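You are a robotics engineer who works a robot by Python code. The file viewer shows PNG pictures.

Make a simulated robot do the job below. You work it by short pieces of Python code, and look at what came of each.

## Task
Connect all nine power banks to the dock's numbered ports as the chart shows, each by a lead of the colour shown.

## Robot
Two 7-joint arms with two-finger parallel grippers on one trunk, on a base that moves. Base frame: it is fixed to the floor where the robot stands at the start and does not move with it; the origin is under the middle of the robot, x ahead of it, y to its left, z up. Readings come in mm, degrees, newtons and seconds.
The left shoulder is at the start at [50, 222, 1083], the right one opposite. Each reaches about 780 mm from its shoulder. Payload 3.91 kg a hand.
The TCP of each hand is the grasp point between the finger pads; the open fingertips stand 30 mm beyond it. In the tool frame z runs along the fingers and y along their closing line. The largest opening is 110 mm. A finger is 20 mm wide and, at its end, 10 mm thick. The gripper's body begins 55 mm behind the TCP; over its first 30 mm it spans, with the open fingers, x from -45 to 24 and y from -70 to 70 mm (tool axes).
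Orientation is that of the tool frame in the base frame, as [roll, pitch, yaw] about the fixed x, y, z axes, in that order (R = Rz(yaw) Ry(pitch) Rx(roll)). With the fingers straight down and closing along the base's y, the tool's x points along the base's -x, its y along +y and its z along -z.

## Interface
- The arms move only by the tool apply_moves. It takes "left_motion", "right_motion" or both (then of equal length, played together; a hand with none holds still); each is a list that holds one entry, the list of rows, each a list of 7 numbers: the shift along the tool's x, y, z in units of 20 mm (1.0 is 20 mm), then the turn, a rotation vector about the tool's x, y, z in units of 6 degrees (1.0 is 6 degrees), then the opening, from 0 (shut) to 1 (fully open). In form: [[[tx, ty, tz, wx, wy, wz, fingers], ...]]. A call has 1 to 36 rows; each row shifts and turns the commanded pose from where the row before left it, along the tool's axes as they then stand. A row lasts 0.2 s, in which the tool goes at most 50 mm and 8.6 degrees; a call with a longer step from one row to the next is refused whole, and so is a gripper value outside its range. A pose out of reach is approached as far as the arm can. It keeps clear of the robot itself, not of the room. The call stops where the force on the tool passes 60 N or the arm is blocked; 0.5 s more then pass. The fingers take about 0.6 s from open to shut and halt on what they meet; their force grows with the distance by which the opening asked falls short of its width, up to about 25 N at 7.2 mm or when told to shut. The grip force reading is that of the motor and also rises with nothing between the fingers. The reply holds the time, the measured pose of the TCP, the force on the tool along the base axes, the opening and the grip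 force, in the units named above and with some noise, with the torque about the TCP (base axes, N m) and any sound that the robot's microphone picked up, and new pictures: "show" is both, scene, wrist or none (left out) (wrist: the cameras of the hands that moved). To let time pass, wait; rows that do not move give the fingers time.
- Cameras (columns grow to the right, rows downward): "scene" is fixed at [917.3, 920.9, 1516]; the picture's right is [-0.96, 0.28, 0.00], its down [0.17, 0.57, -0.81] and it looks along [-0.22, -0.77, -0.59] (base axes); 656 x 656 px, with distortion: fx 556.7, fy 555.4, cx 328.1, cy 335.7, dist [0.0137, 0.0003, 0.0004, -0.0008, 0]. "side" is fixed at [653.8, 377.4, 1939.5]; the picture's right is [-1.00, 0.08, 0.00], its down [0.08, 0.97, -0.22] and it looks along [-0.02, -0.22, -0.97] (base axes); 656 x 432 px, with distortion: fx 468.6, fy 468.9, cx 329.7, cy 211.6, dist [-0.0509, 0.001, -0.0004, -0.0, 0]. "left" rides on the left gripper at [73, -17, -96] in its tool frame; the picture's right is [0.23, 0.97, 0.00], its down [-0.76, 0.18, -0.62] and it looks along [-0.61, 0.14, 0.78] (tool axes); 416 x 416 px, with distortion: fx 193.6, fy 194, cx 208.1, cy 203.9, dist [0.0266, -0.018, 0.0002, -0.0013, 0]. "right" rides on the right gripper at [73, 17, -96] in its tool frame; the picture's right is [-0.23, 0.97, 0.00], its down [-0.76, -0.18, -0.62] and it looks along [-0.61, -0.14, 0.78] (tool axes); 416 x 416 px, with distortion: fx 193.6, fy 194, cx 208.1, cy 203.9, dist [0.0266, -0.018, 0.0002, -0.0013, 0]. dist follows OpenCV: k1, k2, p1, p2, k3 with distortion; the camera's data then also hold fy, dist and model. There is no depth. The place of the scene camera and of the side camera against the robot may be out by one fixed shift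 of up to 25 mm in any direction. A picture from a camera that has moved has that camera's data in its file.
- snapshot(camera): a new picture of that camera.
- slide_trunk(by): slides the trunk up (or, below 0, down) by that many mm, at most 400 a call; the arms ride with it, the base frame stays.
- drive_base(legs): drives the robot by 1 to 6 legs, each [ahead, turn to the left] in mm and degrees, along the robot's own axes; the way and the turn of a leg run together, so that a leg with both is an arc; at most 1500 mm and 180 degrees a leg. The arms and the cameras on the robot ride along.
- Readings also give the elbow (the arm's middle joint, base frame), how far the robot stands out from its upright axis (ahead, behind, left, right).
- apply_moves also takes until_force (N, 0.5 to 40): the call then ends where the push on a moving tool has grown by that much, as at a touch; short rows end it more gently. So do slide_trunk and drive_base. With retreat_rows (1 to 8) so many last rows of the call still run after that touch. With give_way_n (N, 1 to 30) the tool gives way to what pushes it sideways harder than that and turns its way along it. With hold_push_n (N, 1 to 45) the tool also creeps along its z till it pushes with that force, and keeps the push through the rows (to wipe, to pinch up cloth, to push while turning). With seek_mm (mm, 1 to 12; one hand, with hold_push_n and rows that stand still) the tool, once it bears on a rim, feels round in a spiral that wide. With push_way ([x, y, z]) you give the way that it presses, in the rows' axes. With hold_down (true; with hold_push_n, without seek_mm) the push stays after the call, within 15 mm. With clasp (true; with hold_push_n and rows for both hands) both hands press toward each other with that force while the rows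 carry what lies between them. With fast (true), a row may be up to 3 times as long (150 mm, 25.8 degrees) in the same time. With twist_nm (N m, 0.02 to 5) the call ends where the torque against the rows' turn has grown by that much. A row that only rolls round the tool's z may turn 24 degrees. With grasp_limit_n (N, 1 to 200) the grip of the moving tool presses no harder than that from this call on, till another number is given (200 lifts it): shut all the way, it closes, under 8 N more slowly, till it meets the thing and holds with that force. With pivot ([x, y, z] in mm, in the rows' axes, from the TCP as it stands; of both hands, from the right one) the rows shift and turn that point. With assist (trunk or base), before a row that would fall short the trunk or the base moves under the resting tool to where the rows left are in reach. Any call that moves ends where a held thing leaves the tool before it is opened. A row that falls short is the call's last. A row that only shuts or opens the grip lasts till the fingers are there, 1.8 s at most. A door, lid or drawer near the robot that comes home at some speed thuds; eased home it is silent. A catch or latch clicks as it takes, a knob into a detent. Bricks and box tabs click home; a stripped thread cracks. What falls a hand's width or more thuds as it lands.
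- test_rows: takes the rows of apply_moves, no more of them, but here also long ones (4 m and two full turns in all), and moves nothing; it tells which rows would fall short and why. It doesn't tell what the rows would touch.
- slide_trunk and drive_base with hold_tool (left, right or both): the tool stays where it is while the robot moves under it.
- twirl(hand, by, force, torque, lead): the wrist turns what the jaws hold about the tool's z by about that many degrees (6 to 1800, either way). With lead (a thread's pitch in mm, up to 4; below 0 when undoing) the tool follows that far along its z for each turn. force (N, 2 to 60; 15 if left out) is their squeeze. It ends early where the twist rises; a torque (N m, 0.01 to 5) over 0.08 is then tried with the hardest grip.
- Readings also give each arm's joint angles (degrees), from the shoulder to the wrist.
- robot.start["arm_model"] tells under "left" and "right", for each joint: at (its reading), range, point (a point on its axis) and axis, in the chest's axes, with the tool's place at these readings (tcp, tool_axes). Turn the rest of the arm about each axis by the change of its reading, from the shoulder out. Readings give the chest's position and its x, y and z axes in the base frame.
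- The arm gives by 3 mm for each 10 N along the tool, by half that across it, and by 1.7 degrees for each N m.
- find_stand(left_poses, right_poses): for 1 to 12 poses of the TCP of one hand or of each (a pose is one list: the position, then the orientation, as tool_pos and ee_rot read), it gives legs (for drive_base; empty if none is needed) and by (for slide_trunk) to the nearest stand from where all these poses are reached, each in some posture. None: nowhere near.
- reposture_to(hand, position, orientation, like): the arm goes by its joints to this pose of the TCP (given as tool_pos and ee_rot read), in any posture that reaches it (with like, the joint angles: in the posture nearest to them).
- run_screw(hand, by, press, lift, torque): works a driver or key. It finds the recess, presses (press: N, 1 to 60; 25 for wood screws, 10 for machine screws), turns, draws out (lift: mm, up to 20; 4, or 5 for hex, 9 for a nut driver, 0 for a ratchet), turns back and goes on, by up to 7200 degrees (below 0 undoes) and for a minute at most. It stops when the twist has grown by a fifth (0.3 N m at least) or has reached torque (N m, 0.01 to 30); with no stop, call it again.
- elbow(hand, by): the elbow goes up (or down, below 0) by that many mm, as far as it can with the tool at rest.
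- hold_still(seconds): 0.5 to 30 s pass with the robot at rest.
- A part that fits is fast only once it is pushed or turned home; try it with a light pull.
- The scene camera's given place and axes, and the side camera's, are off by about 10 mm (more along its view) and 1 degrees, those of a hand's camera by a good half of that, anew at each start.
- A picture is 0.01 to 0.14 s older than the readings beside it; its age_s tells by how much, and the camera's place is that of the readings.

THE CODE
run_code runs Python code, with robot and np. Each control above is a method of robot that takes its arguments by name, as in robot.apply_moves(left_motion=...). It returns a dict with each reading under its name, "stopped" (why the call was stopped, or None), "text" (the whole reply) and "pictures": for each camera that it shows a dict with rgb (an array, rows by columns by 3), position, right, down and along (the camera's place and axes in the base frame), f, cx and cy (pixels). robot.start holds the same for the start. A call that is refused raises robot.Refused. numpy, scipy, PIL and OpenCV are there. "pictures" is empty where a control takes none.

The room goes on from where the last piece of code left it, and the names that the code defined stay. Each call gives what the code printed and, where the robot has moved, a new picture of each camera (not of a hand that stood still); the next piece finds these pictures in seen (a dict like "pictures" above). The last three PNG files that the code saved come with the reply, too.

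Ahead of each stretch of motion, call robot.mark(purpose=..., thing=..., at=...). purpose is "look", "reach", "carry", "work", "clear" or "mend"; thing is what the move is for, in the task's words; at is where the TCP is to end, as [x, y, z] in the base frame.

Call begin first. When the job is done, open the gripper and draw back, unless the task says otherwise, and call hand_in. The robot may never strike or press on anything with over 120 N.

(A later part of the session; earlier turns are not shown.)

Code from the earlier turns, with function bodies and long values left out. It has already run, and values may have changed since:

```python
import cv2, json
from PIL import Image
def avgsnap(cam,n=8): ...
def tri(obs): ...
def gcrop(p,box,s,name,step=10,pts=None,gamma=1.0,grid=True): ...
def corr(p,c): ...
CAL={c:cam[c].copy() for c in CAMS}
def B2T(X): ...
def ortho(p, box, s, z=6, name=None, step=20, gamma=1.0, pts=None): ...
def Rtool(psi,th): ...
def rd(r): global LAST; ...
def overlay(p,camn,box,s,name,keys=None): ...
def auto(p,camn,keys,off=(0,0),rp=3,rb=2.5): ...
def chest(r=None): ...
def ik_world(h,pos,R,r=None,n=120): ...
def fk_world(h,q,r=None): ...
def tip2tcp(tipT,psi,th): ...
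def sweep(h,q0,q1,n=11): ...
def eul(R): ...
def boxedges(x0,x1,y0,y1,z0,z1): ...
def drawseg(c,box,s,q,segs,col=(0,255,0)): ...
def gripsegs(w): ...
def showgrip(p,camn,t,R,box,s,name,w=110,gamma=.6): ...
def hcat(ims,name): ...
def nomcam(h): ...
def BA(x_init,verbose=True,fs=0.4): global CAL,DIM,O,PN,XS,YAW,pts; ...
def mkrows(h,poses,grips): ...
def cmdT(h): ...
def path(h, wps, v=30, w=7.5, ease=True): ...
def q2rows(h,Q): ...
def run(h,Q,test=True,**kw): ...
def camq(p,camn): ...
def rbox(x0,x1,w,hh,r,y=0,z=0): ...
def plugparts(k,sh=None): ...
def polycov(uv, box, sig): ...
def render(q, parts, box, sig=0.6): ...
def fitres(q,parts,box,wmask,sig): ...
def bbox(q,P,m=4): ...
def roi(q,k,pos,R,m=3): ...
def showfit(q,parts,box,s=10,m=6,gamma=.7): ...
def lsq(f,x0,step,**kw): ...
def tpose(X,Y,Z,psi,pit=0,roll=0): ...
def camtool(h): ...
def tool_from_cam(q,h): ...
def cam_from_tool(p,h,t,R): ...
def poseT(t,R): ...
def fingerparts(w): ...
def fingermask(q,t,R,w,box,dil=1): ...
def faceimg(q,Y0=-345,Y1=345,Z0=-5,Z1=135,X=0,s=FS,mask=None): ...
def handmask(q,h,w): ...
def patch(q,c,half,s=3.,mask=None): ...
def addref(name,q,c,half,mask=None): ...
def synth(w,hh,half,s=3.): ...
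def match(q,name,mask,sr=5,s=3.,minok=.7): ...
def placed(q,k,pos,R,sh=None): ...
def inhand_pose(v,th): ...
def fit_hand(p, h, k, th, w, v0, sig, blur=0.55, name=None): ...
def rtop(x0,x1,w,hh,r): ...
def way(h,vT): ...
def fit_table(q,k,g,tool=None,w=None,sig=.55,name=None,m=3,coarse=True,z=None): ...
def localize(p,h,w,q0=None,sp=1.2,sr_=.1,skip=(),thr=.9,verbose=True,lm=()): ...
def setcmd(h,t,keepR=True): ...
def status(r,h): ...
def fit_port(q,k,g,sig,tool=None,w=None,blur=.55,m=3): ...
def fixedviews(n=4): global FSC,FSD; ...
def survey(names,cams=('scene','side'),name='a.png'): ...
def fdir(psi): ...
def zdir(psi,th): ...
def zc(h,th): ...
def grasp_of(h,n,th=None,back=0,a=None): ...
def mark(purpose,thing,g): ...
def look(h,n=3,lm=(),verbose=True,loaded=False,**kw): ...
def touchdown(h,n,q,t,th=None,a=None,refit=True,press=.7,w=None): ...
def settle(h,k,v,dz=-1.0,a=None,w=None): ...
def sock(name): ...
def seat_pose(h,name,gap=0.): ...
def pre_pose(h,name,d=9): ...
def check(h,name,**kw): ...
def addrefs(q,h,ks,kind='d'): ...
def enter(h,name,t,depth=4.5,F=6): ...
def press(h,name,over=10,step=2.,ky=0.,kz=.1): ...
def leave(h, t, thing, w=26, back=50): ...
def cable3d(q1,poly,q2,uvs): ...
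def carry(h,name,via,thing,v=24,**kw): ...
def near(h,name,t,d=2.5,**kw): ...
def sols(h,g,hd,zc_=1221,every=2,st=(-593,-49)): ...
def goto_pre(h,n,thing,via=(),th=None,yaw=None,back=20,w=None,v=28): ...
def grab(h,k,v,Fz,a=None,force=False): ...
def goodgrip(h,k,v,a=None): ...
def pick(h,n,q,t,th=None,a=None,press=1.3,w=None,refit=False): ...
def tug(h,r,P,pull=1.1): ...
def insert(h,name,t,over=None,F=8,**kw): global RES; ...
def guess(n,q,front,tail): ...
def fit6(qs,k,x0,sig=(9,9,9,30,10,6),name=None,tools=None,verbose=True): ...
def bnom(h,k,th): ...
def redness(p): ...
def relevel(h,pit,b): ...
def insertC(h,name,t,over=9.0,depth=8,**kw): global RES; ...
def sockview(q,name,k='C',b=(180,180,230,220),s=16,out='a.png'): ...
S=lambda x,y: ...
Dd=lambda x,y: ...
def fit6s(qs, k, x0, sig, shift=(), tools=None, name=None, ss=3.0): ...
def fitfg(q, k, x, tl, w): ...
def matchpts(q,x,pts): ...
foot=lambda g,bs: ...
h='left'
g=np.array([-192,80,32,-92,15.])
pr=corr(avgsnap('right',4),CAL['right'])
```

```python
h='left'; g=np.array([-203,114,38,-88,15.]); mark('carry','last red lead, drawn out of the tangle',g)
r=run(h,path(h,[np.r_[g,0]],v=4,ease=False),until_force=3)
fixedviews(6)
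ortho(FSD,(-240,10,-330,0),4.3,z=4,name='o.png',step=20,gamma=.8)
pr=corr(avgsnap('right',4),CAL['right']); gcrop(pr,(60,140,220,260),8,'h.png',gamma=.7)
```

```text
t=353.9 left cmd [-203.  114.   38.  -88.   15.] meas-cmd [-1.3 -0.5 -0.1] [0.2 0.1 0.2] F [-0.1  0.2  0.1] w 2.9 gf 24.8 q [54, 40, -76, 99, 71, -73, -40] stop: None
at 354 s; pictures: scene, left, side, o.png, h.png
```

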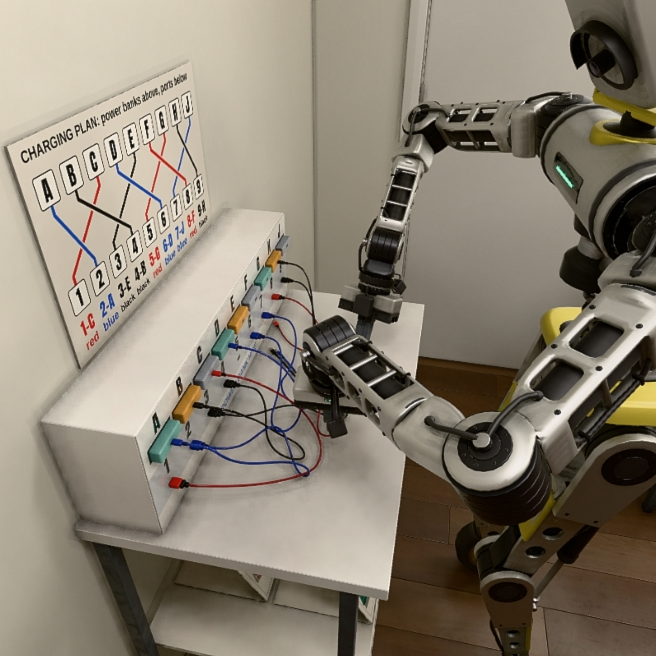

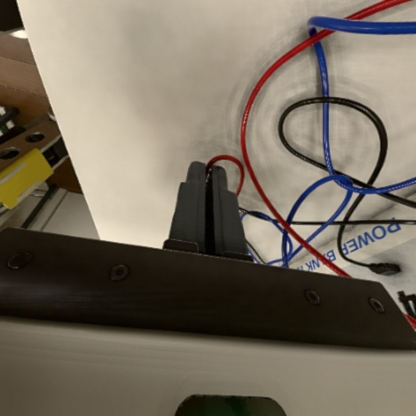

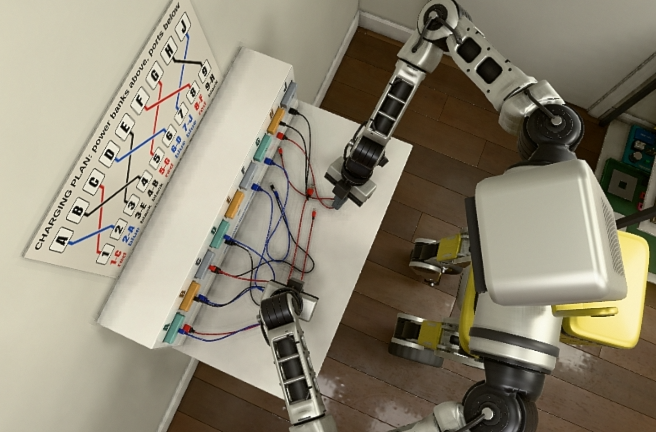

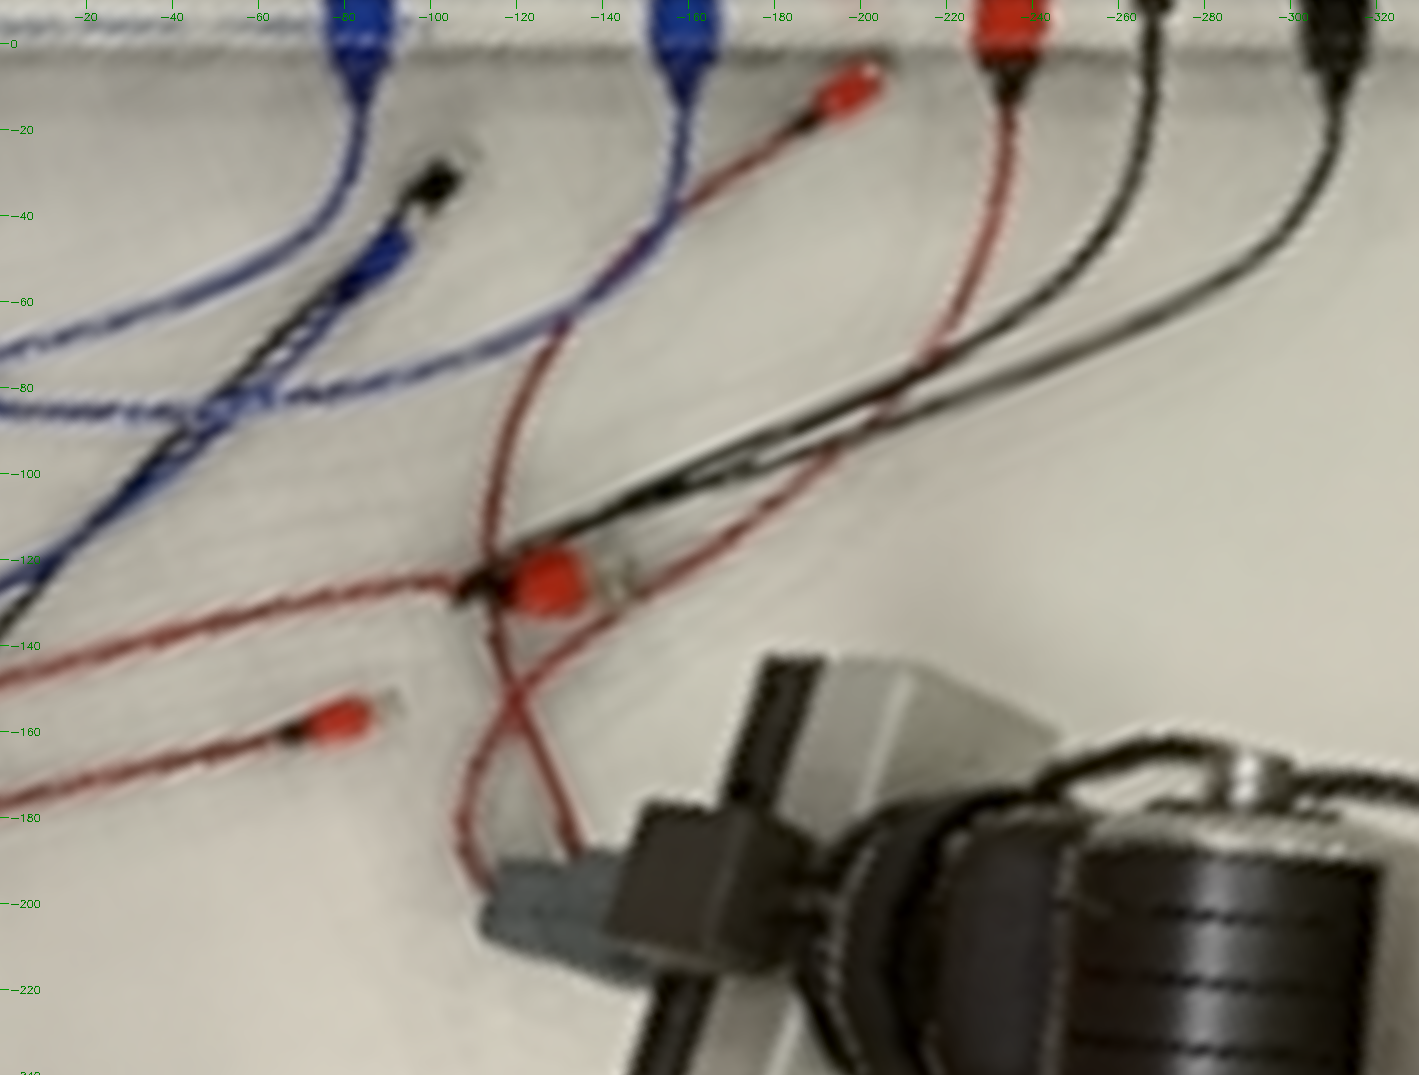

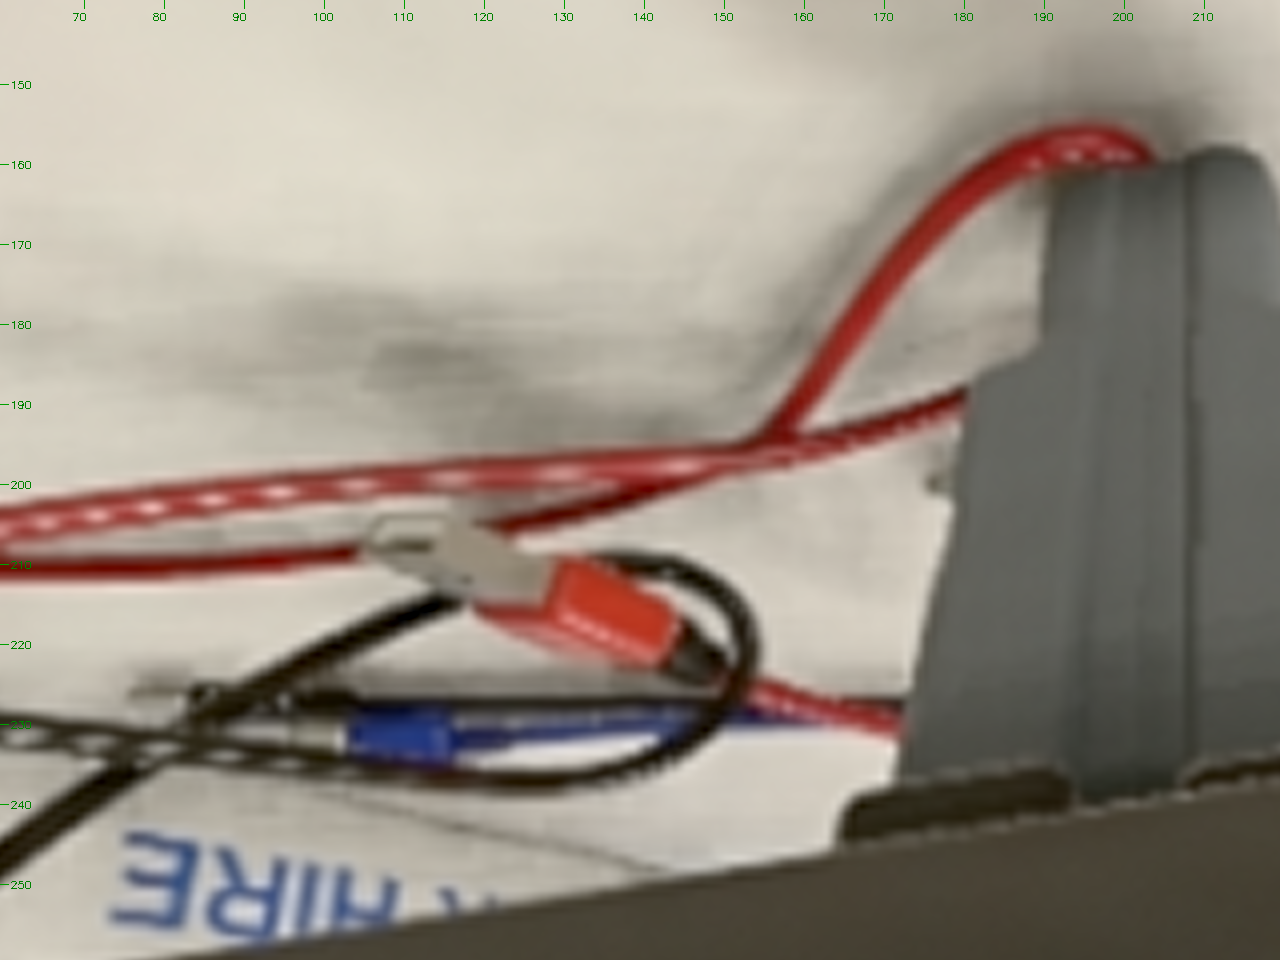

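```python
h='left'; g=np.array([-205,88,32,-88,15.]); mark('mend','last red lead, eased back so the black loop has slack',g)
r=run(h,np.vstack([path(h,[np.r_[g,0]],v=10),np.r_[g,0],np.r_[g,0]]))
fixedviews(10)
gcrop(FSD,(275,130,345,230),11,'o.png',gamma=.8)
pr=corr(avgsnap('right',6),CAL['right']); gcrop(pr,(0,140,200,280),6,'h.png',gamma=.7)
```

```text
t=355.7 left cmd [-205.   88.   32.  -88.   15.] meas-cmd [ 0.2 -0.3 -0.1] [0.3 0.1 0.2] F [-0.4 -0.4 -0.2] w 2.6 gf 24.7 q [53, 36, -77, 98, 69, -73, -37] stop: None
at 356 s; pictures: scene, left, side, o.png, h.png
```

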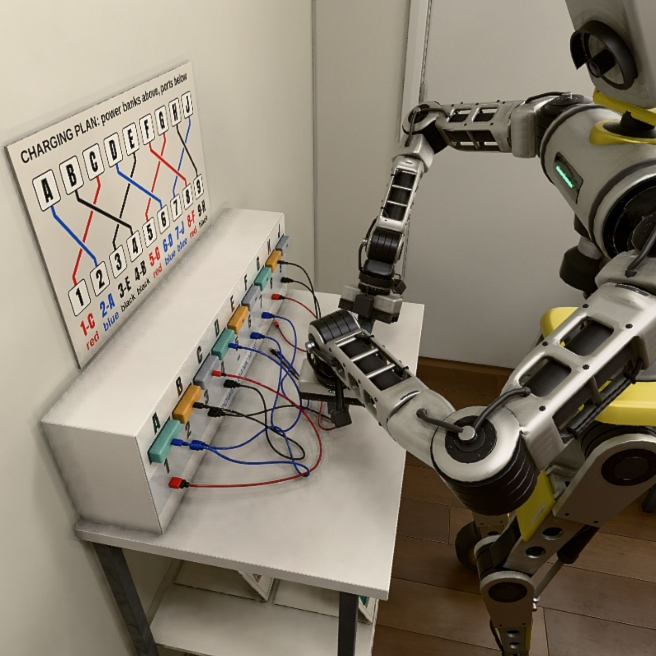

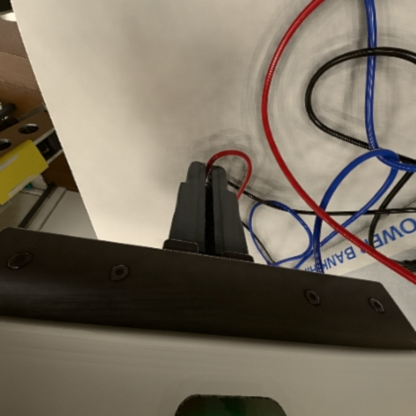

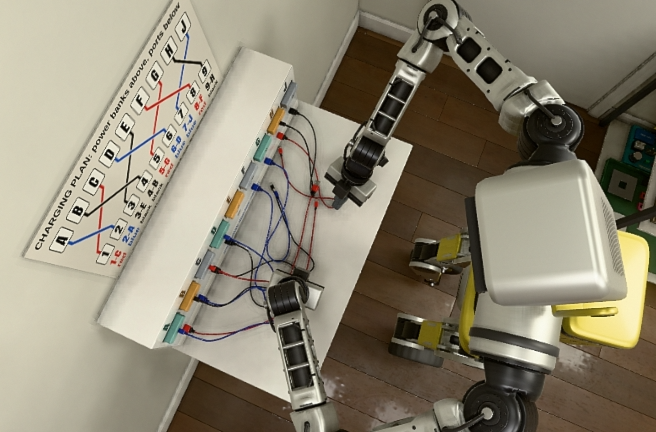

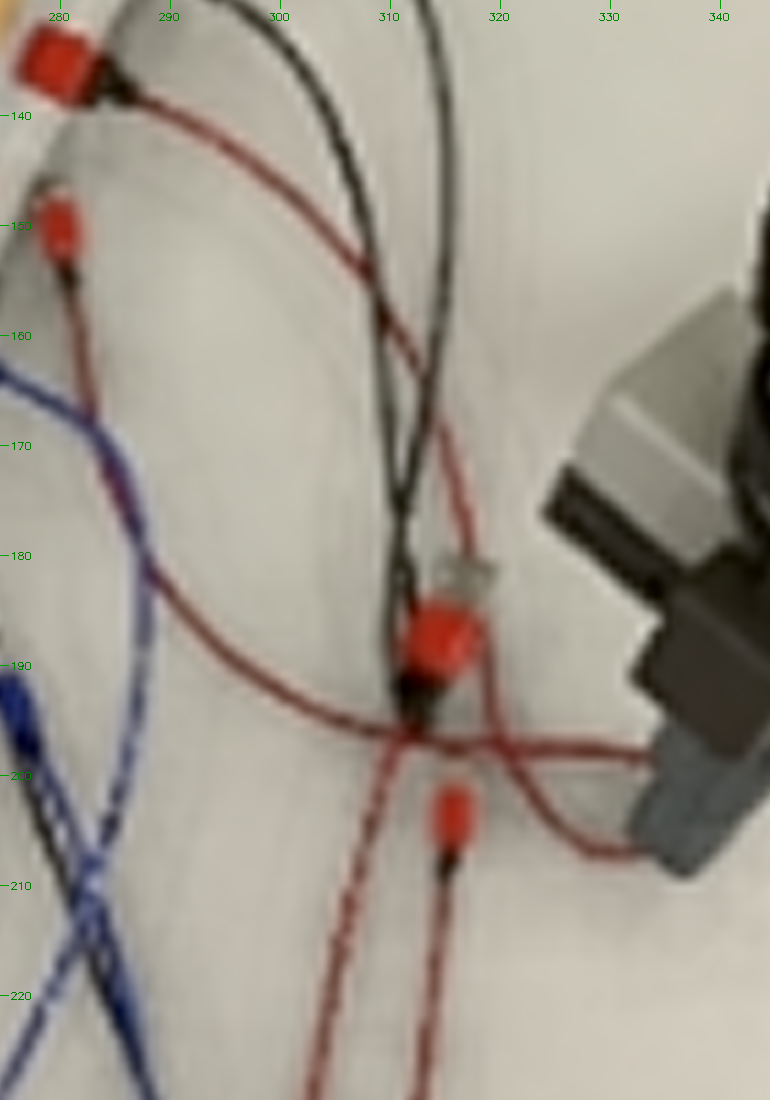

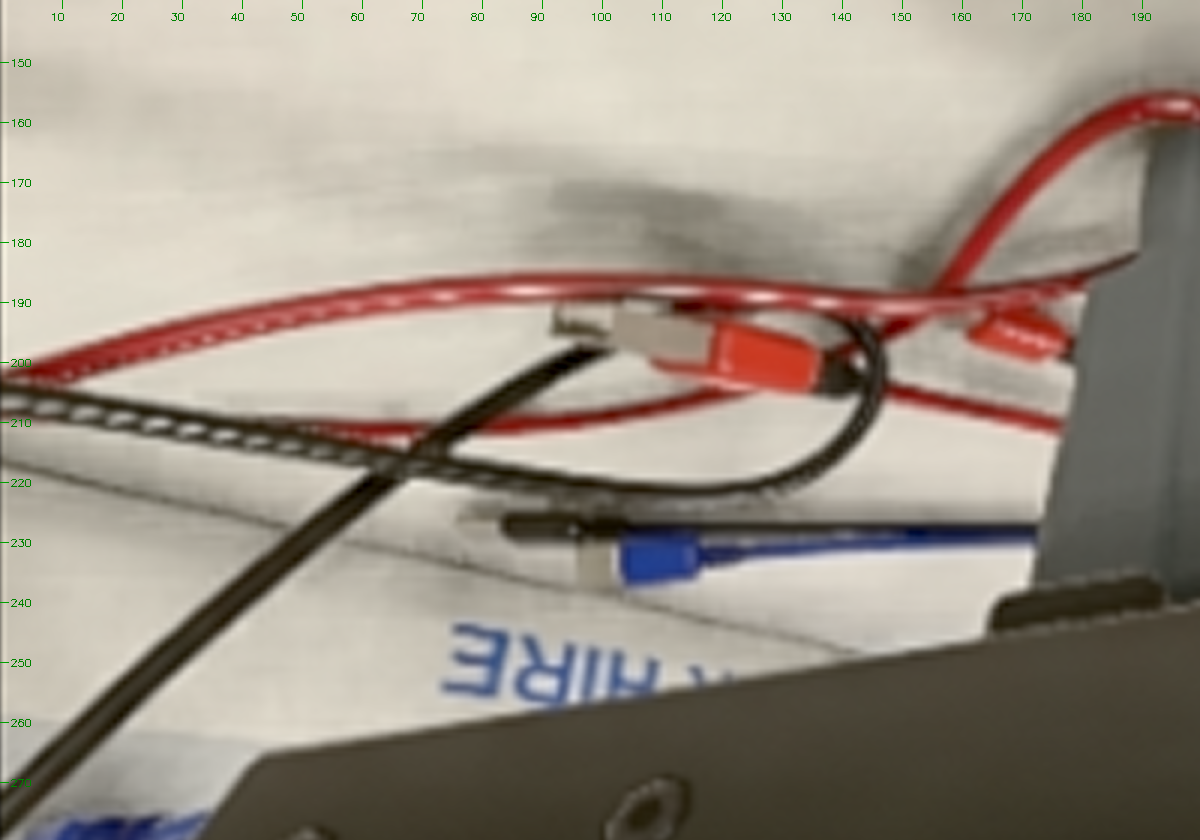

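```python
import inspect
print(cmdT('left'),cmdT('right'))
```

```text
[-205.   88.   32.  -88.   15.] [-204.36 -118.76    7.93   72.     25.  ]
at 356 s; pictures: none, as the robot has not moved
```

```python
fixedviews(6)
ortho(FSD,(-340,20,-360,360),2,z=4,name='a.png',step=40,gamma=.8)
Image.fromarray(cv2.resize(FSC['rgb'].astype(np.uint8),None,fx=1.8,fy=1.8,interpolation=cv2.INTER_CUBIC)).save('b.png')
p=avgsnap('right',4); Image.fromarray(cv2.resize(p['rgb'].astype(np.uint8),None,fx=2.6,fy=2.6,interpolation=cv2.INTER_CUBIC)).save('c.png')
```

```text
at 356 s; pictures: a.png, b.png, c.png
```

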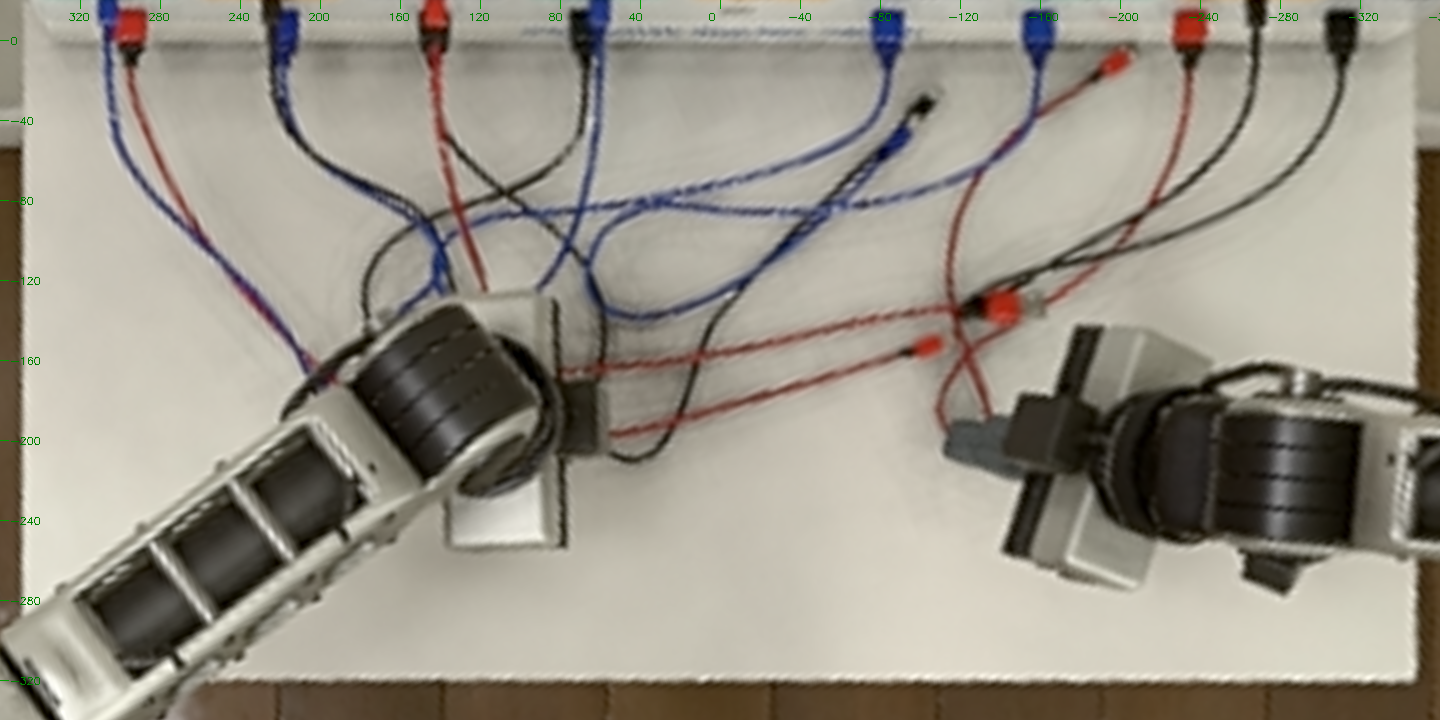

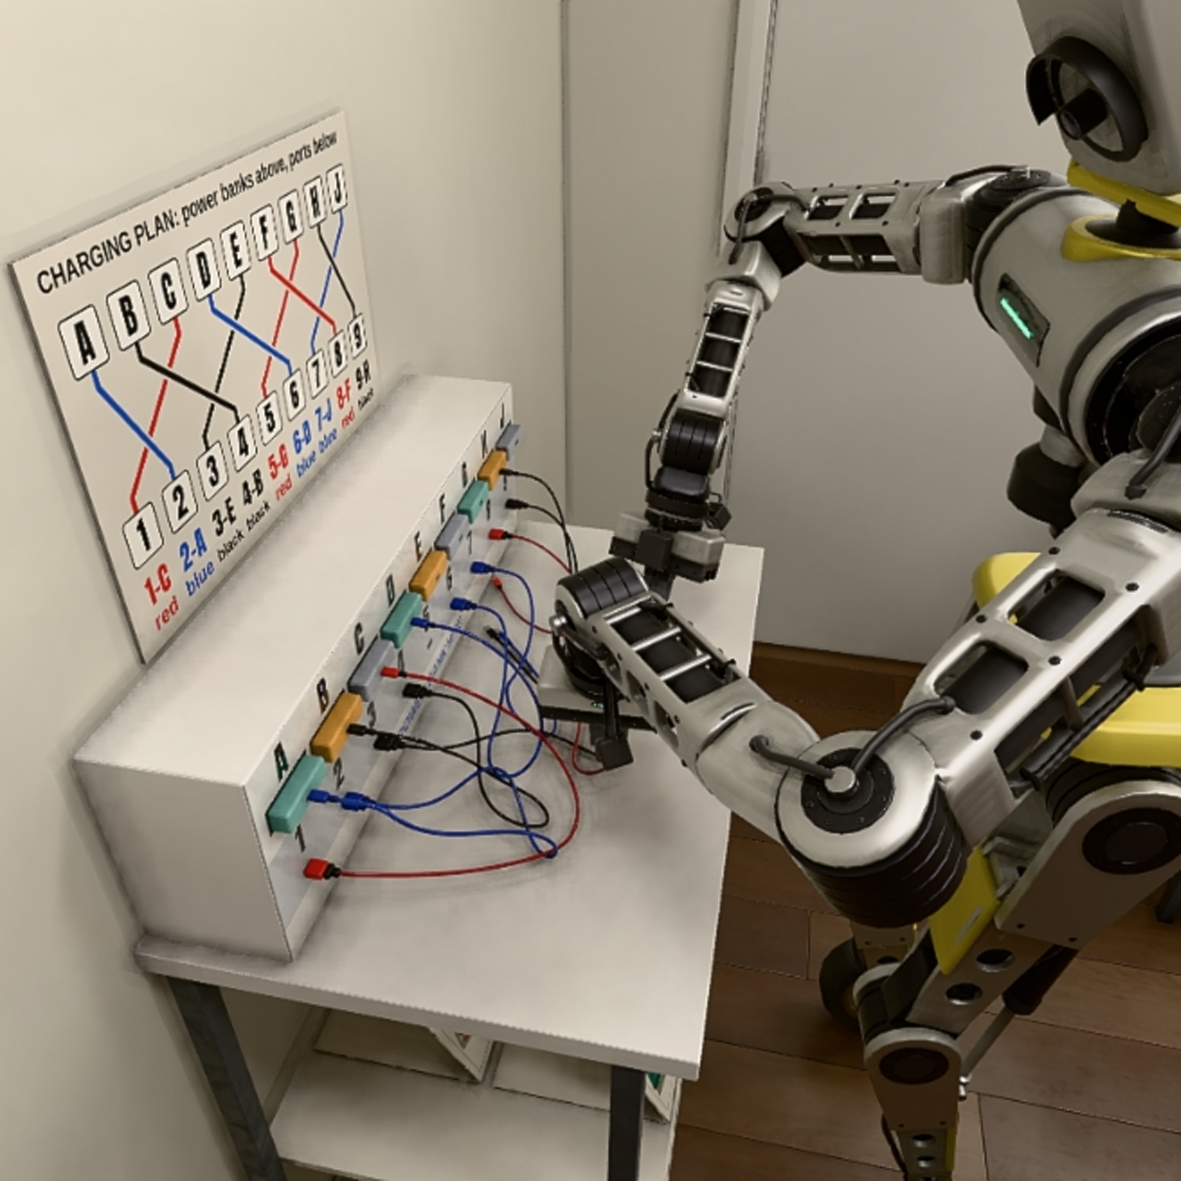

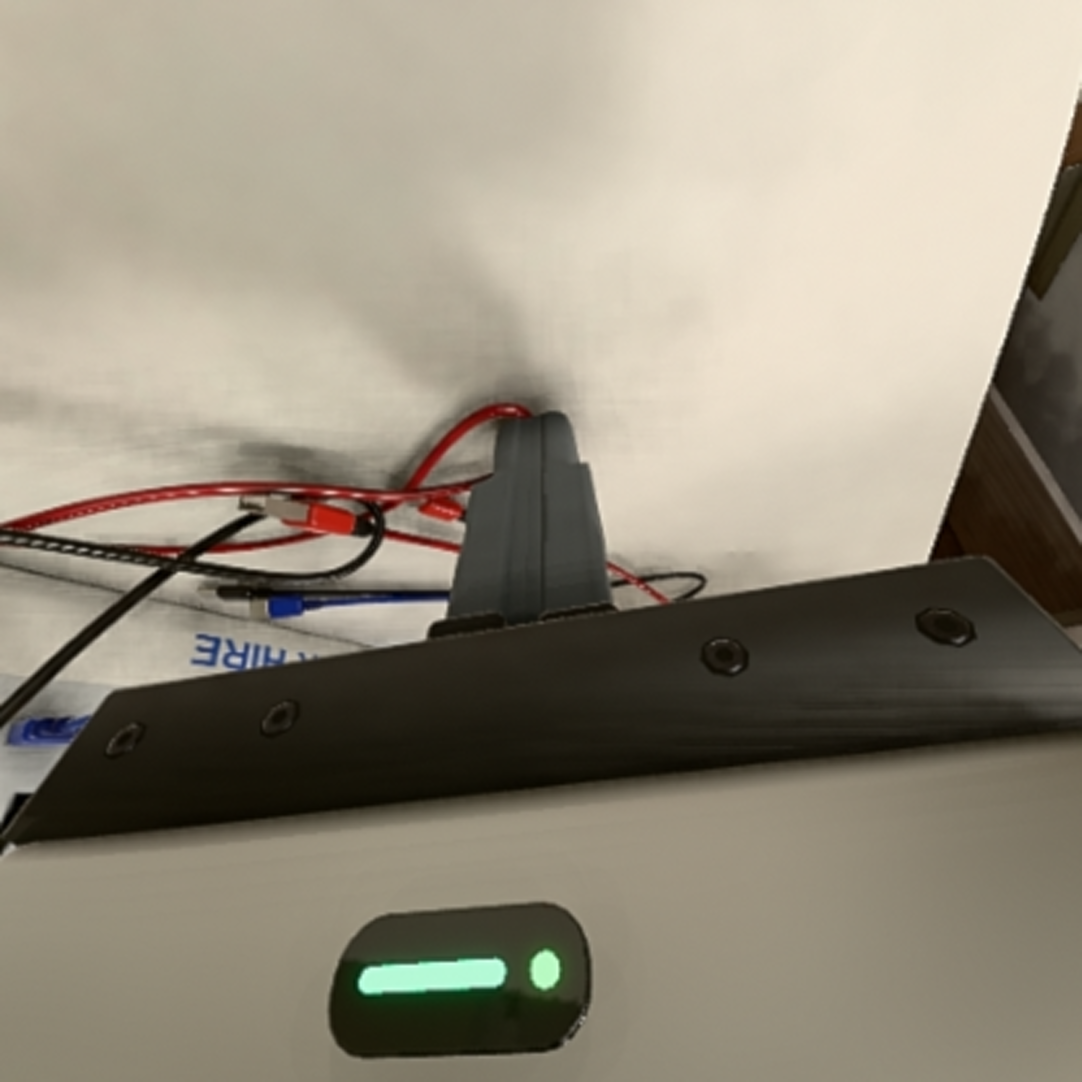

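```python
q,t,P,ob=look('right',4)
qR0=q
c1=gcrop(q,(0,160,200,270),6,None,gamma=.8)
c2=gcrop(FSD,(270,150,350,210),13,None,gamma=.8)
Image.fromarray(c1).save('a.png'); Image.fromarray(c2).save('b.png')
X,e=tri([(FSD,(311,176)),(q,(67,217))]); print(B2T(X),e)
h='right'
c=cmdT(h)
W=[np.r_[c[:3]-zdir(c[3],c[4])*45,c[3:],0],[-185,-150,105,20,18,12],[-135,-150,95,-50,15,20],[-123,-152,75,-70,15,20],[-118,-165,28,-70,15,20],[-118,-165,28,-10,15,0]]
Q=path(h,W); print(len(Q))
poses,rows=q2rows(h,Q[:36]); print(robot.test_rows(right_motion=[rows])['text'])
print(LAST['text'])
```

```text
no features
  tool [-203.35 -117.83    9.33   71.83   25.1    -0.36] cmd [-204.36 -118.76    7.93   72.     25.  ]
[-116.27 -159.42   32.87] [array([-0.1, -0.7]), array([ 3.1, -0.4])]
32
every row is in reach
time: 355.7
left_tool_pos: [700.0, 299.8, 858.9]
left_ee_rot: [-179.9, 14.7, 64.9]
left_force: [0.6, -0.3, -0.1]
left_mean force: [-0.52, -0.21, -0.25]
left_wrist_torque: [0.03, 0.0, 0.01]
left_grip_width: 2.6
left_grip_force: 24.7
left_joint angles: [53.4, 35.7, -76.8, 98.2, 68.7, -73.4, -37.2]
left_elbow: [650.6, 620.9, 1076.5]
right_tool_pos: [594.6, 99.4, 834.4]
right_ee_rot: [-179.6, 25.1, -135.3]
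right_force: [0.6, 0.7, 0.8]
right_mean force: [0.16, 0.12, 1.13]
right_wrist_torque: [0.01, -0.03, -0.02]
right_grip_width: 0.1
right_grip_force: 19.5
right_joint angles: [76.1, 47.5, -118.6, 112.0, 55.1, -34.6, 16.3]
right_elbow: [382.4, -145.3, 1164.0]
left joints allow a turn about the tool's z of: [140.0, -250.0]
trunk travel left (down, up): [-466.0, 17.0]
robot x, y, heading: [282.2, 345.6, -19.4]
stands out: [468.0, 293.0, 447.0, 500.0]
chest position: [284.5, 346.4, 1223.0]
chest axes: [[0.9436, -0.3312, 0.0], [0.3312, 0.9436, 0.0], [0.0, 0.0, 1.0]]
stops so far: 2
at 356 s; pictures: scene, side, a.png, b.png
```

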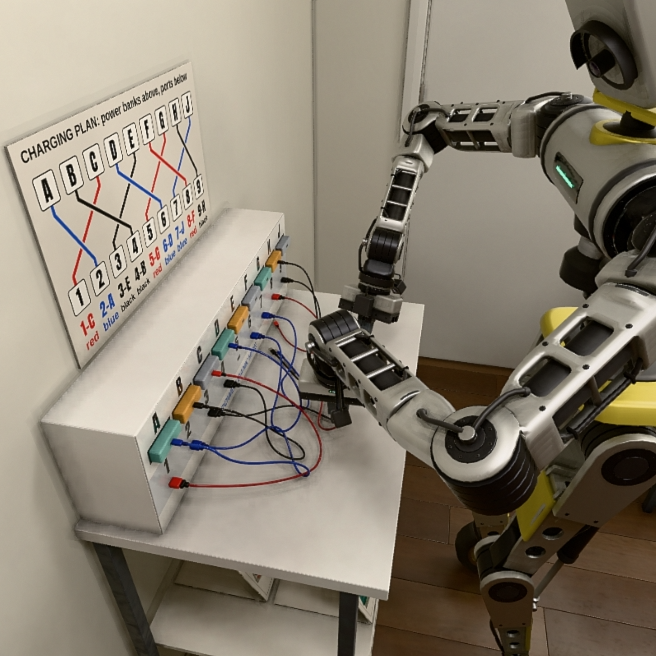

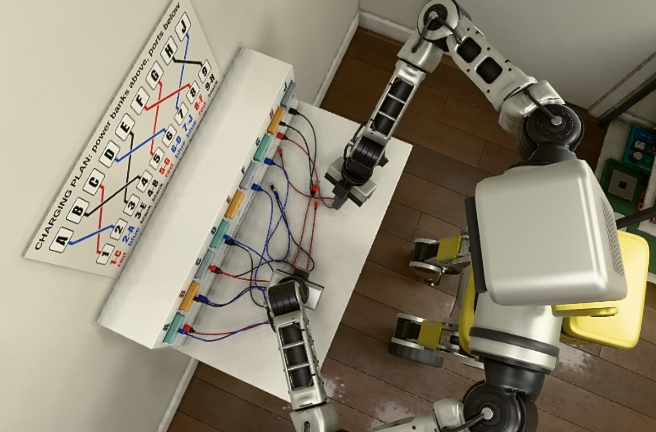

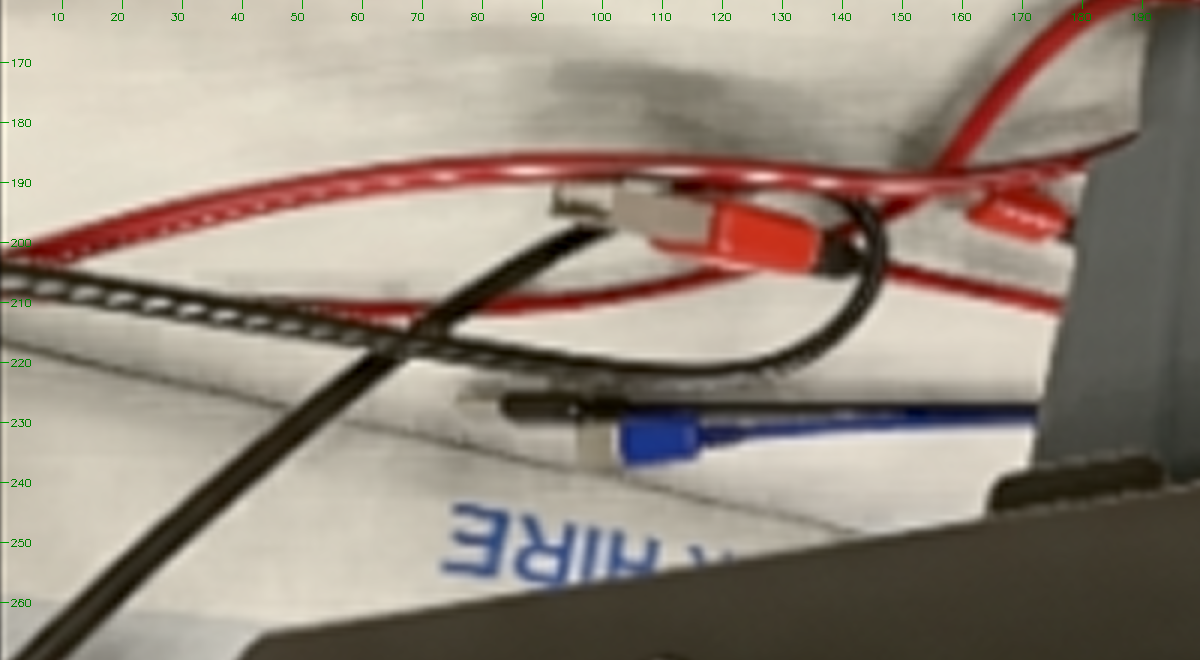

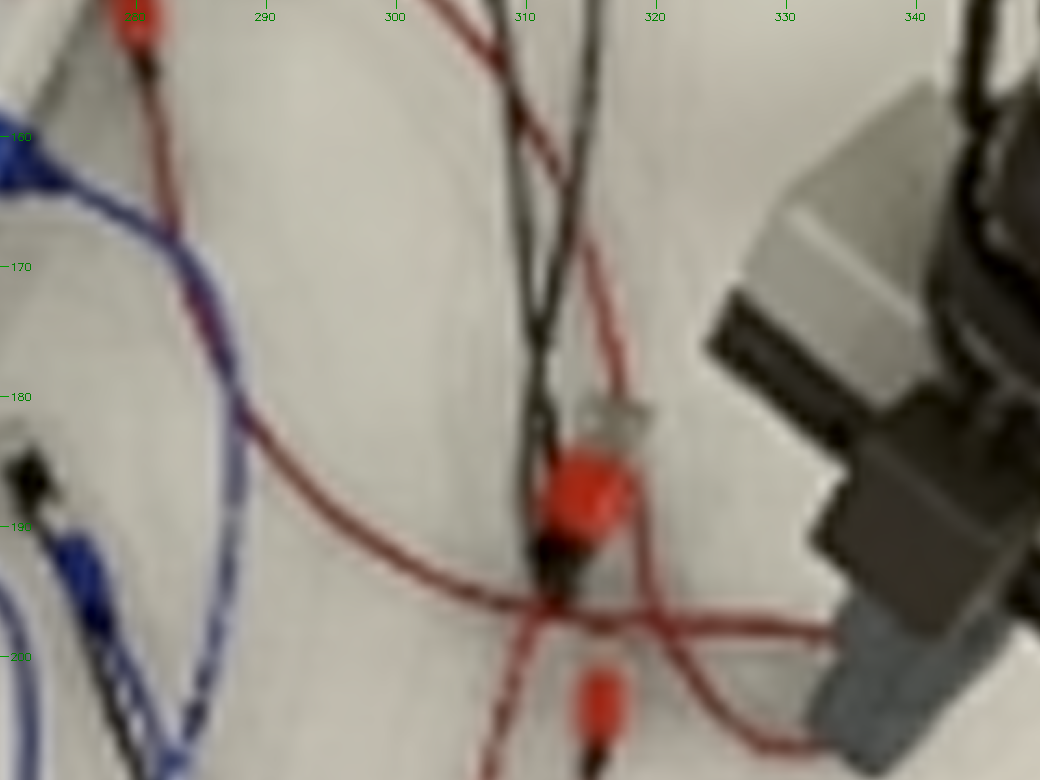

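```python
h='right'; c=cmdT(h)
g=np.r_[np.array([-116,-163,27])-zdir(-70,15)*38,-70,15]
mark('mend','black 9-H lead curl that holds the red plug',g)
W=[np.r_[c[:3]-zdir(c[3],c[4])*40,c[3:],0],[-190,-150,90,25,18,8],[-140,-152,90,-45,15,16],np.r_[g,16]]
Q=path(h,W,v=26); r=run(h,np.vstack([Q,Q[-1]]))
q,t,P,ob=look('right',4)
fixedviews(4)
c1=gcrop(q,(130,100,290,250),6,'a.png',gamma=.8)
ortho(FSD,(-260,20,-320,40),3,z=20,name='b.png',step=20,gamma=.8)
```

```text
t=360.7 right cmd [-119.36 -153.76   63.71  -70.     15.  ] meas-cmd [0.4 0.3 1.2] [ 0.  -0.3 -0.4] F [-0.7 -0.  -0.2] w 15.5 gf 0.0 q [72, 30, -93, 91, 64, -90, 143] stop: None
 loc d7(0.98 0.0 -0.0) | shift [1.04 1.4  0.13] [ 0.01  0.03 -0.01]
  tool [-118.12 -151.91   65.5   -70.36   15.09    0.29] cmd [-119.36 -153.76   63.71  -70.     15.  ]
at 361 s; pictures: scene, right, side, a.png, b.png
```

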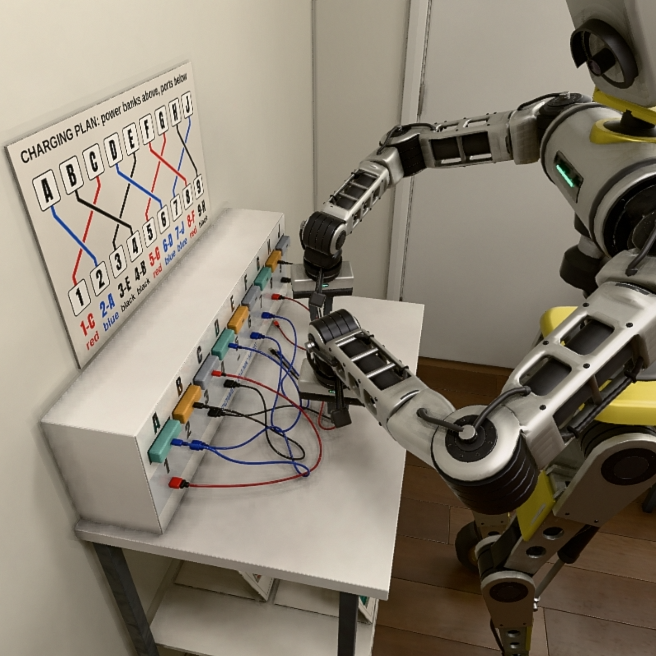

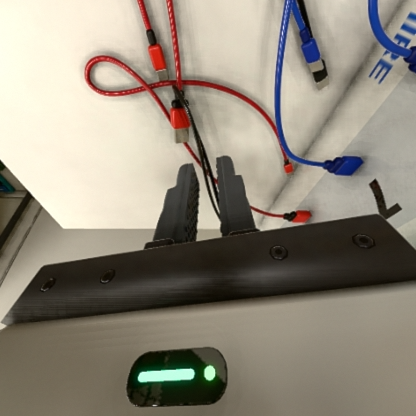

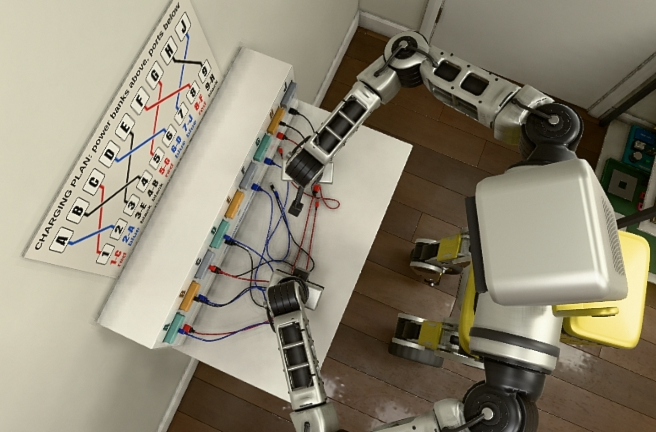

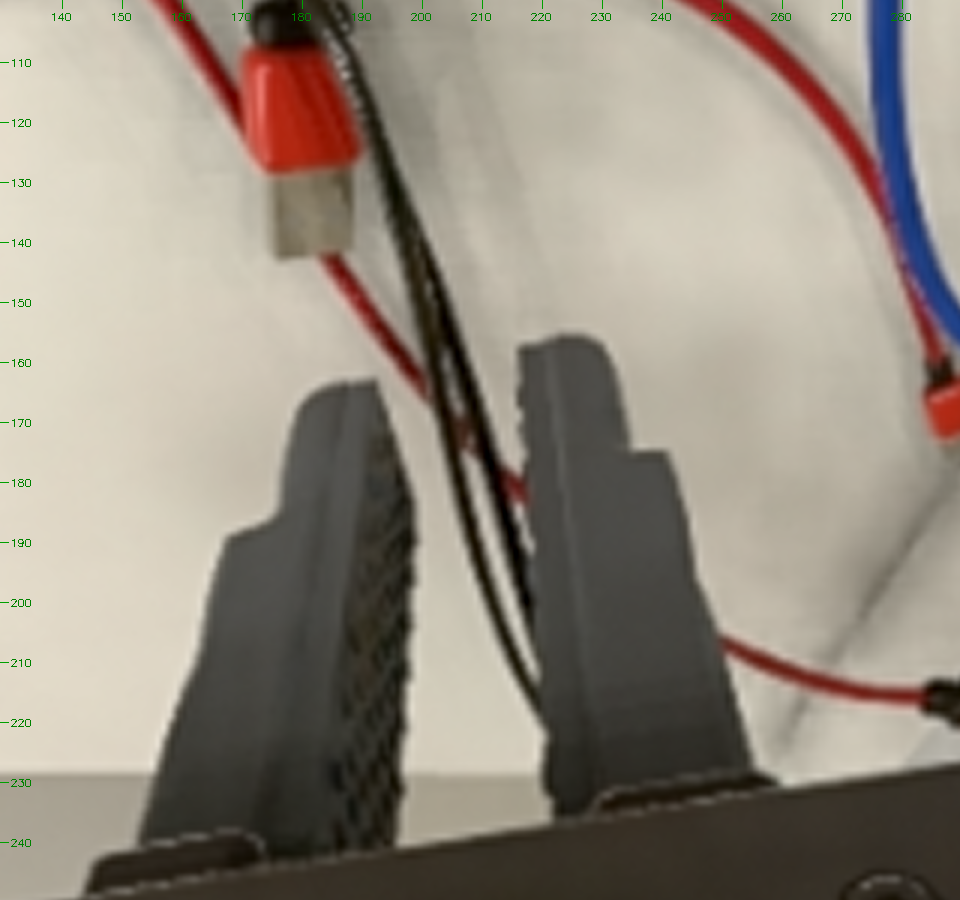

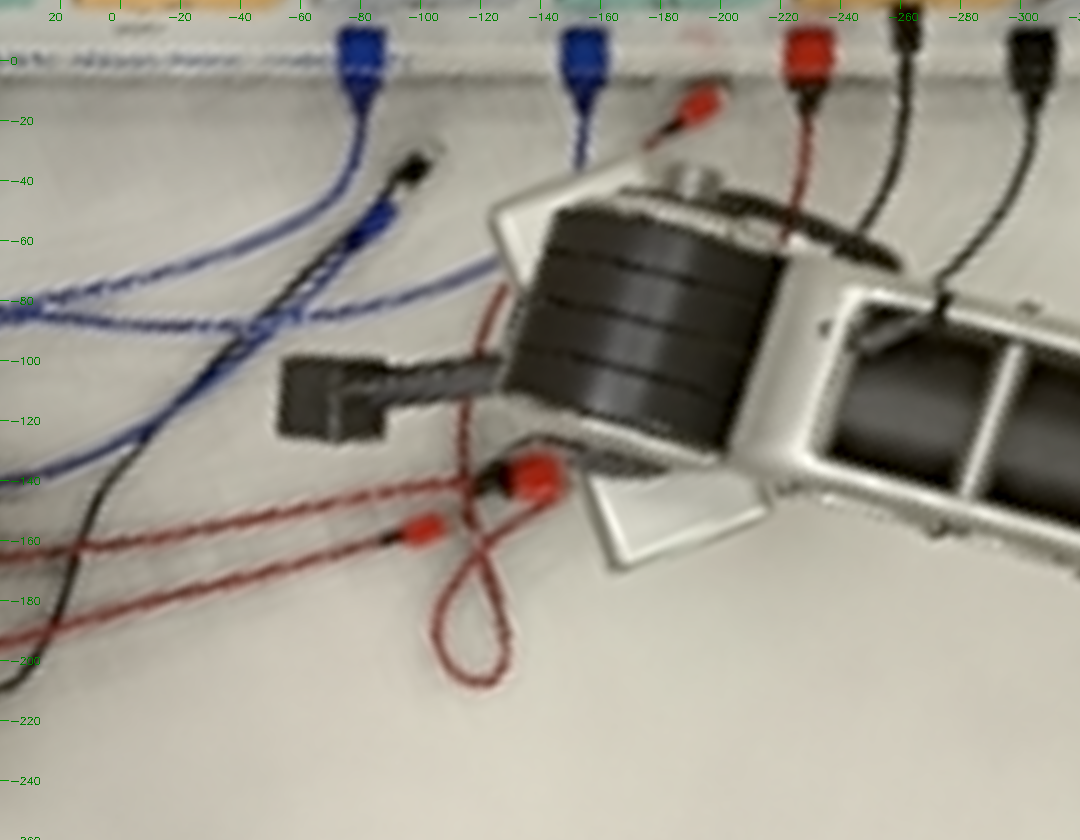

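```python
qR1=q
gcrop(q,(140,60,260,230),6,'a.png',gamma=.6)
s1=[(178,90),(184,100),(189,115),(196,137),(201,160),(206,186),(211,203),(219,220)]
s2=[(178,90),(186,106),(192,122),(199,140),(206,160),(212,180),(218,200)]
legH=[(100,198),(85,206),(67,217),(50,231),(30,248),(10,264)]
leg9=[(145,205),(135,217),(115,222),(90,220),(67,216),(40,211),(10,206)]
for s in (s1,s2):
    print('H',cable3d(q,s,qR0,legH).round(1)); print('9',cable3d(q,s,qR0,leg9).round(1))
red=[(155,100),(170,122),(185,143),(200,165),(217,183),(250,206),(280,216)]
print('red',cable3d(q,red,qR0,[(120,188),(90,187),(60,189),(30,194),(5,201)]).round(1))
print('nose',B2T(tri([(q,(182,142)),(qR0,(100,193))])[0]))
```

```text
H [[-127.6 -148.2   17.6    0. ]
 [-124.1 -155.4   25.8    0. ]
 [-121.  -163.3   35.8    0.1]
 [-118.5 -169.2   46.2    0.1]
 [-116.1 -175.3   57.2    0. ]
 [-113.  -180.6   66.     0.1]]
9 [[-141.2 -118.5   16.6    1.7]
 [-135.7 -122.    26.8    0. ]
 [-129.8 -134.9   33.4    0. ]
 [-124.5 -150.5   35.     0. ]
 [-121.  -163.4   35.1    0. ]
 [-117.6 -176.7   35.2    0. ]
 [-114.4 -189.5   35.7    0.1]]
H [[-126.9 -147.7   17.1    0. ]
 [-122.3 -154.5   24.9    0. ]
 [-117.7 -161.8   34.4    0.1]
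 [-114.  -167.4   44.6    0.1]
 [-110.2 -173.4   55.7    0.1]
 [-106.9 -178.9   64.9    0.1]]
9 [[-141.2 -118.5   16.6    1.7]
 [-136.  -122.3   27.     0. ]
 [-129.3 -134.6   33.1    0.1]
 [-122.7 -149.4   34.1    0.1]
 [-117.8 -162.    33.7    0. ]
 [-112.9 -175.2   33.2    0. ]
 [-108.3 -188.1   33.1    0. ]]
red [[-146.6 -146.3   15.2    0. ]
 [-135.9 -160.8   17.4    0. ]
 [-126.2 -173.3   21.3    0.1]
 [-116.8 -183.7   26.2    0. ]
 [-107.8 -190.8   30.8    0. ]]
nose [-138.34 -157.04   22.1 ]
at 361 s; pictures: a.png
```

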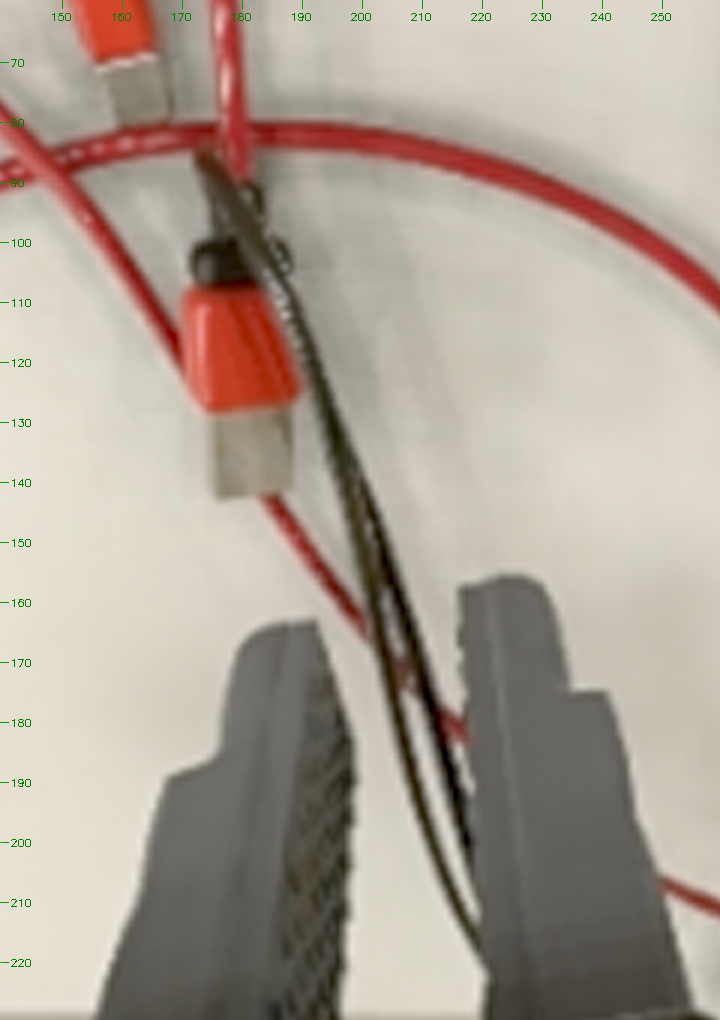

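```python
h='right'
g=np.r_[-119.5,-167.4,26.7,-70,15]
mark('mend','black 9-H lead curl that holds the red plug',g)
Q=path(h,[np.r_[g,16]],v=16); r=run(h,Q,show='none')
r=run(h,[np.r_[g,0]],show='none')
p=avgsnap('right',2); c0=gcrop(p,(120,60,290,230),4,None,gamma=.7)
print(LAST['right_grip_width'])
if LAST['right_grip_width']>1.5:
    e=np.r_[-108,-176,50,-8,15]; mark('mend','black 9-H lead curl that holds the red plug',e)
    Q=path(h,[[-119,-168,38,-57,15,0],[-115,-171,47,-33,15,0],np.r_[e,0]],v=8,w=6); r=run(h,Q,until_force=4)
    p=avgsnap('right',3); c1=gcrop(p,(120,60,290,230),4,None,gamma=.7); hcat([c0,c1],'a.png')
    fixedviews(4); ortho(FSD,(-260,20,-320,40),3,z=30,name='b.png',step=20,gamma=.8)
```

```text
t=361.8 right cmd [-119.5 -167.4   26.7  -70.    15. ] meas-cmd [-0.3 -0.1  2.1] [ 0.  -0.3 -0.3] F [-0.2 -0.   0.1] w 15.5 gf 0.1 q [68, 31, -95, 89, 61, -86, 142] stop: None
t=362.4 right cmd [-119.5 -167.4   26.7  -70.    15. ] meas-cmd [-0.2  0.4  2.4] [ 0.  -0.3 -0.3] F [-0.   0.1 -0.2] w 3.6 gf 25.3 q [68, 30, -95, 89, 61, -86, 142] stop: None
3.6
t=365.2 right cmd [-108. -176.   50.   -8.   15.] meas-cmd [0.2 0.9 3. ] [ 0.2 -0.4  0. ] F [-0.6  1.7 -0.8] w 3.5 gf 24.9 q [75, 42, -102, 102, 58, -69, 86] stop: None
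at 365 s; pictures: scene, right, side, a.png, b.png
```

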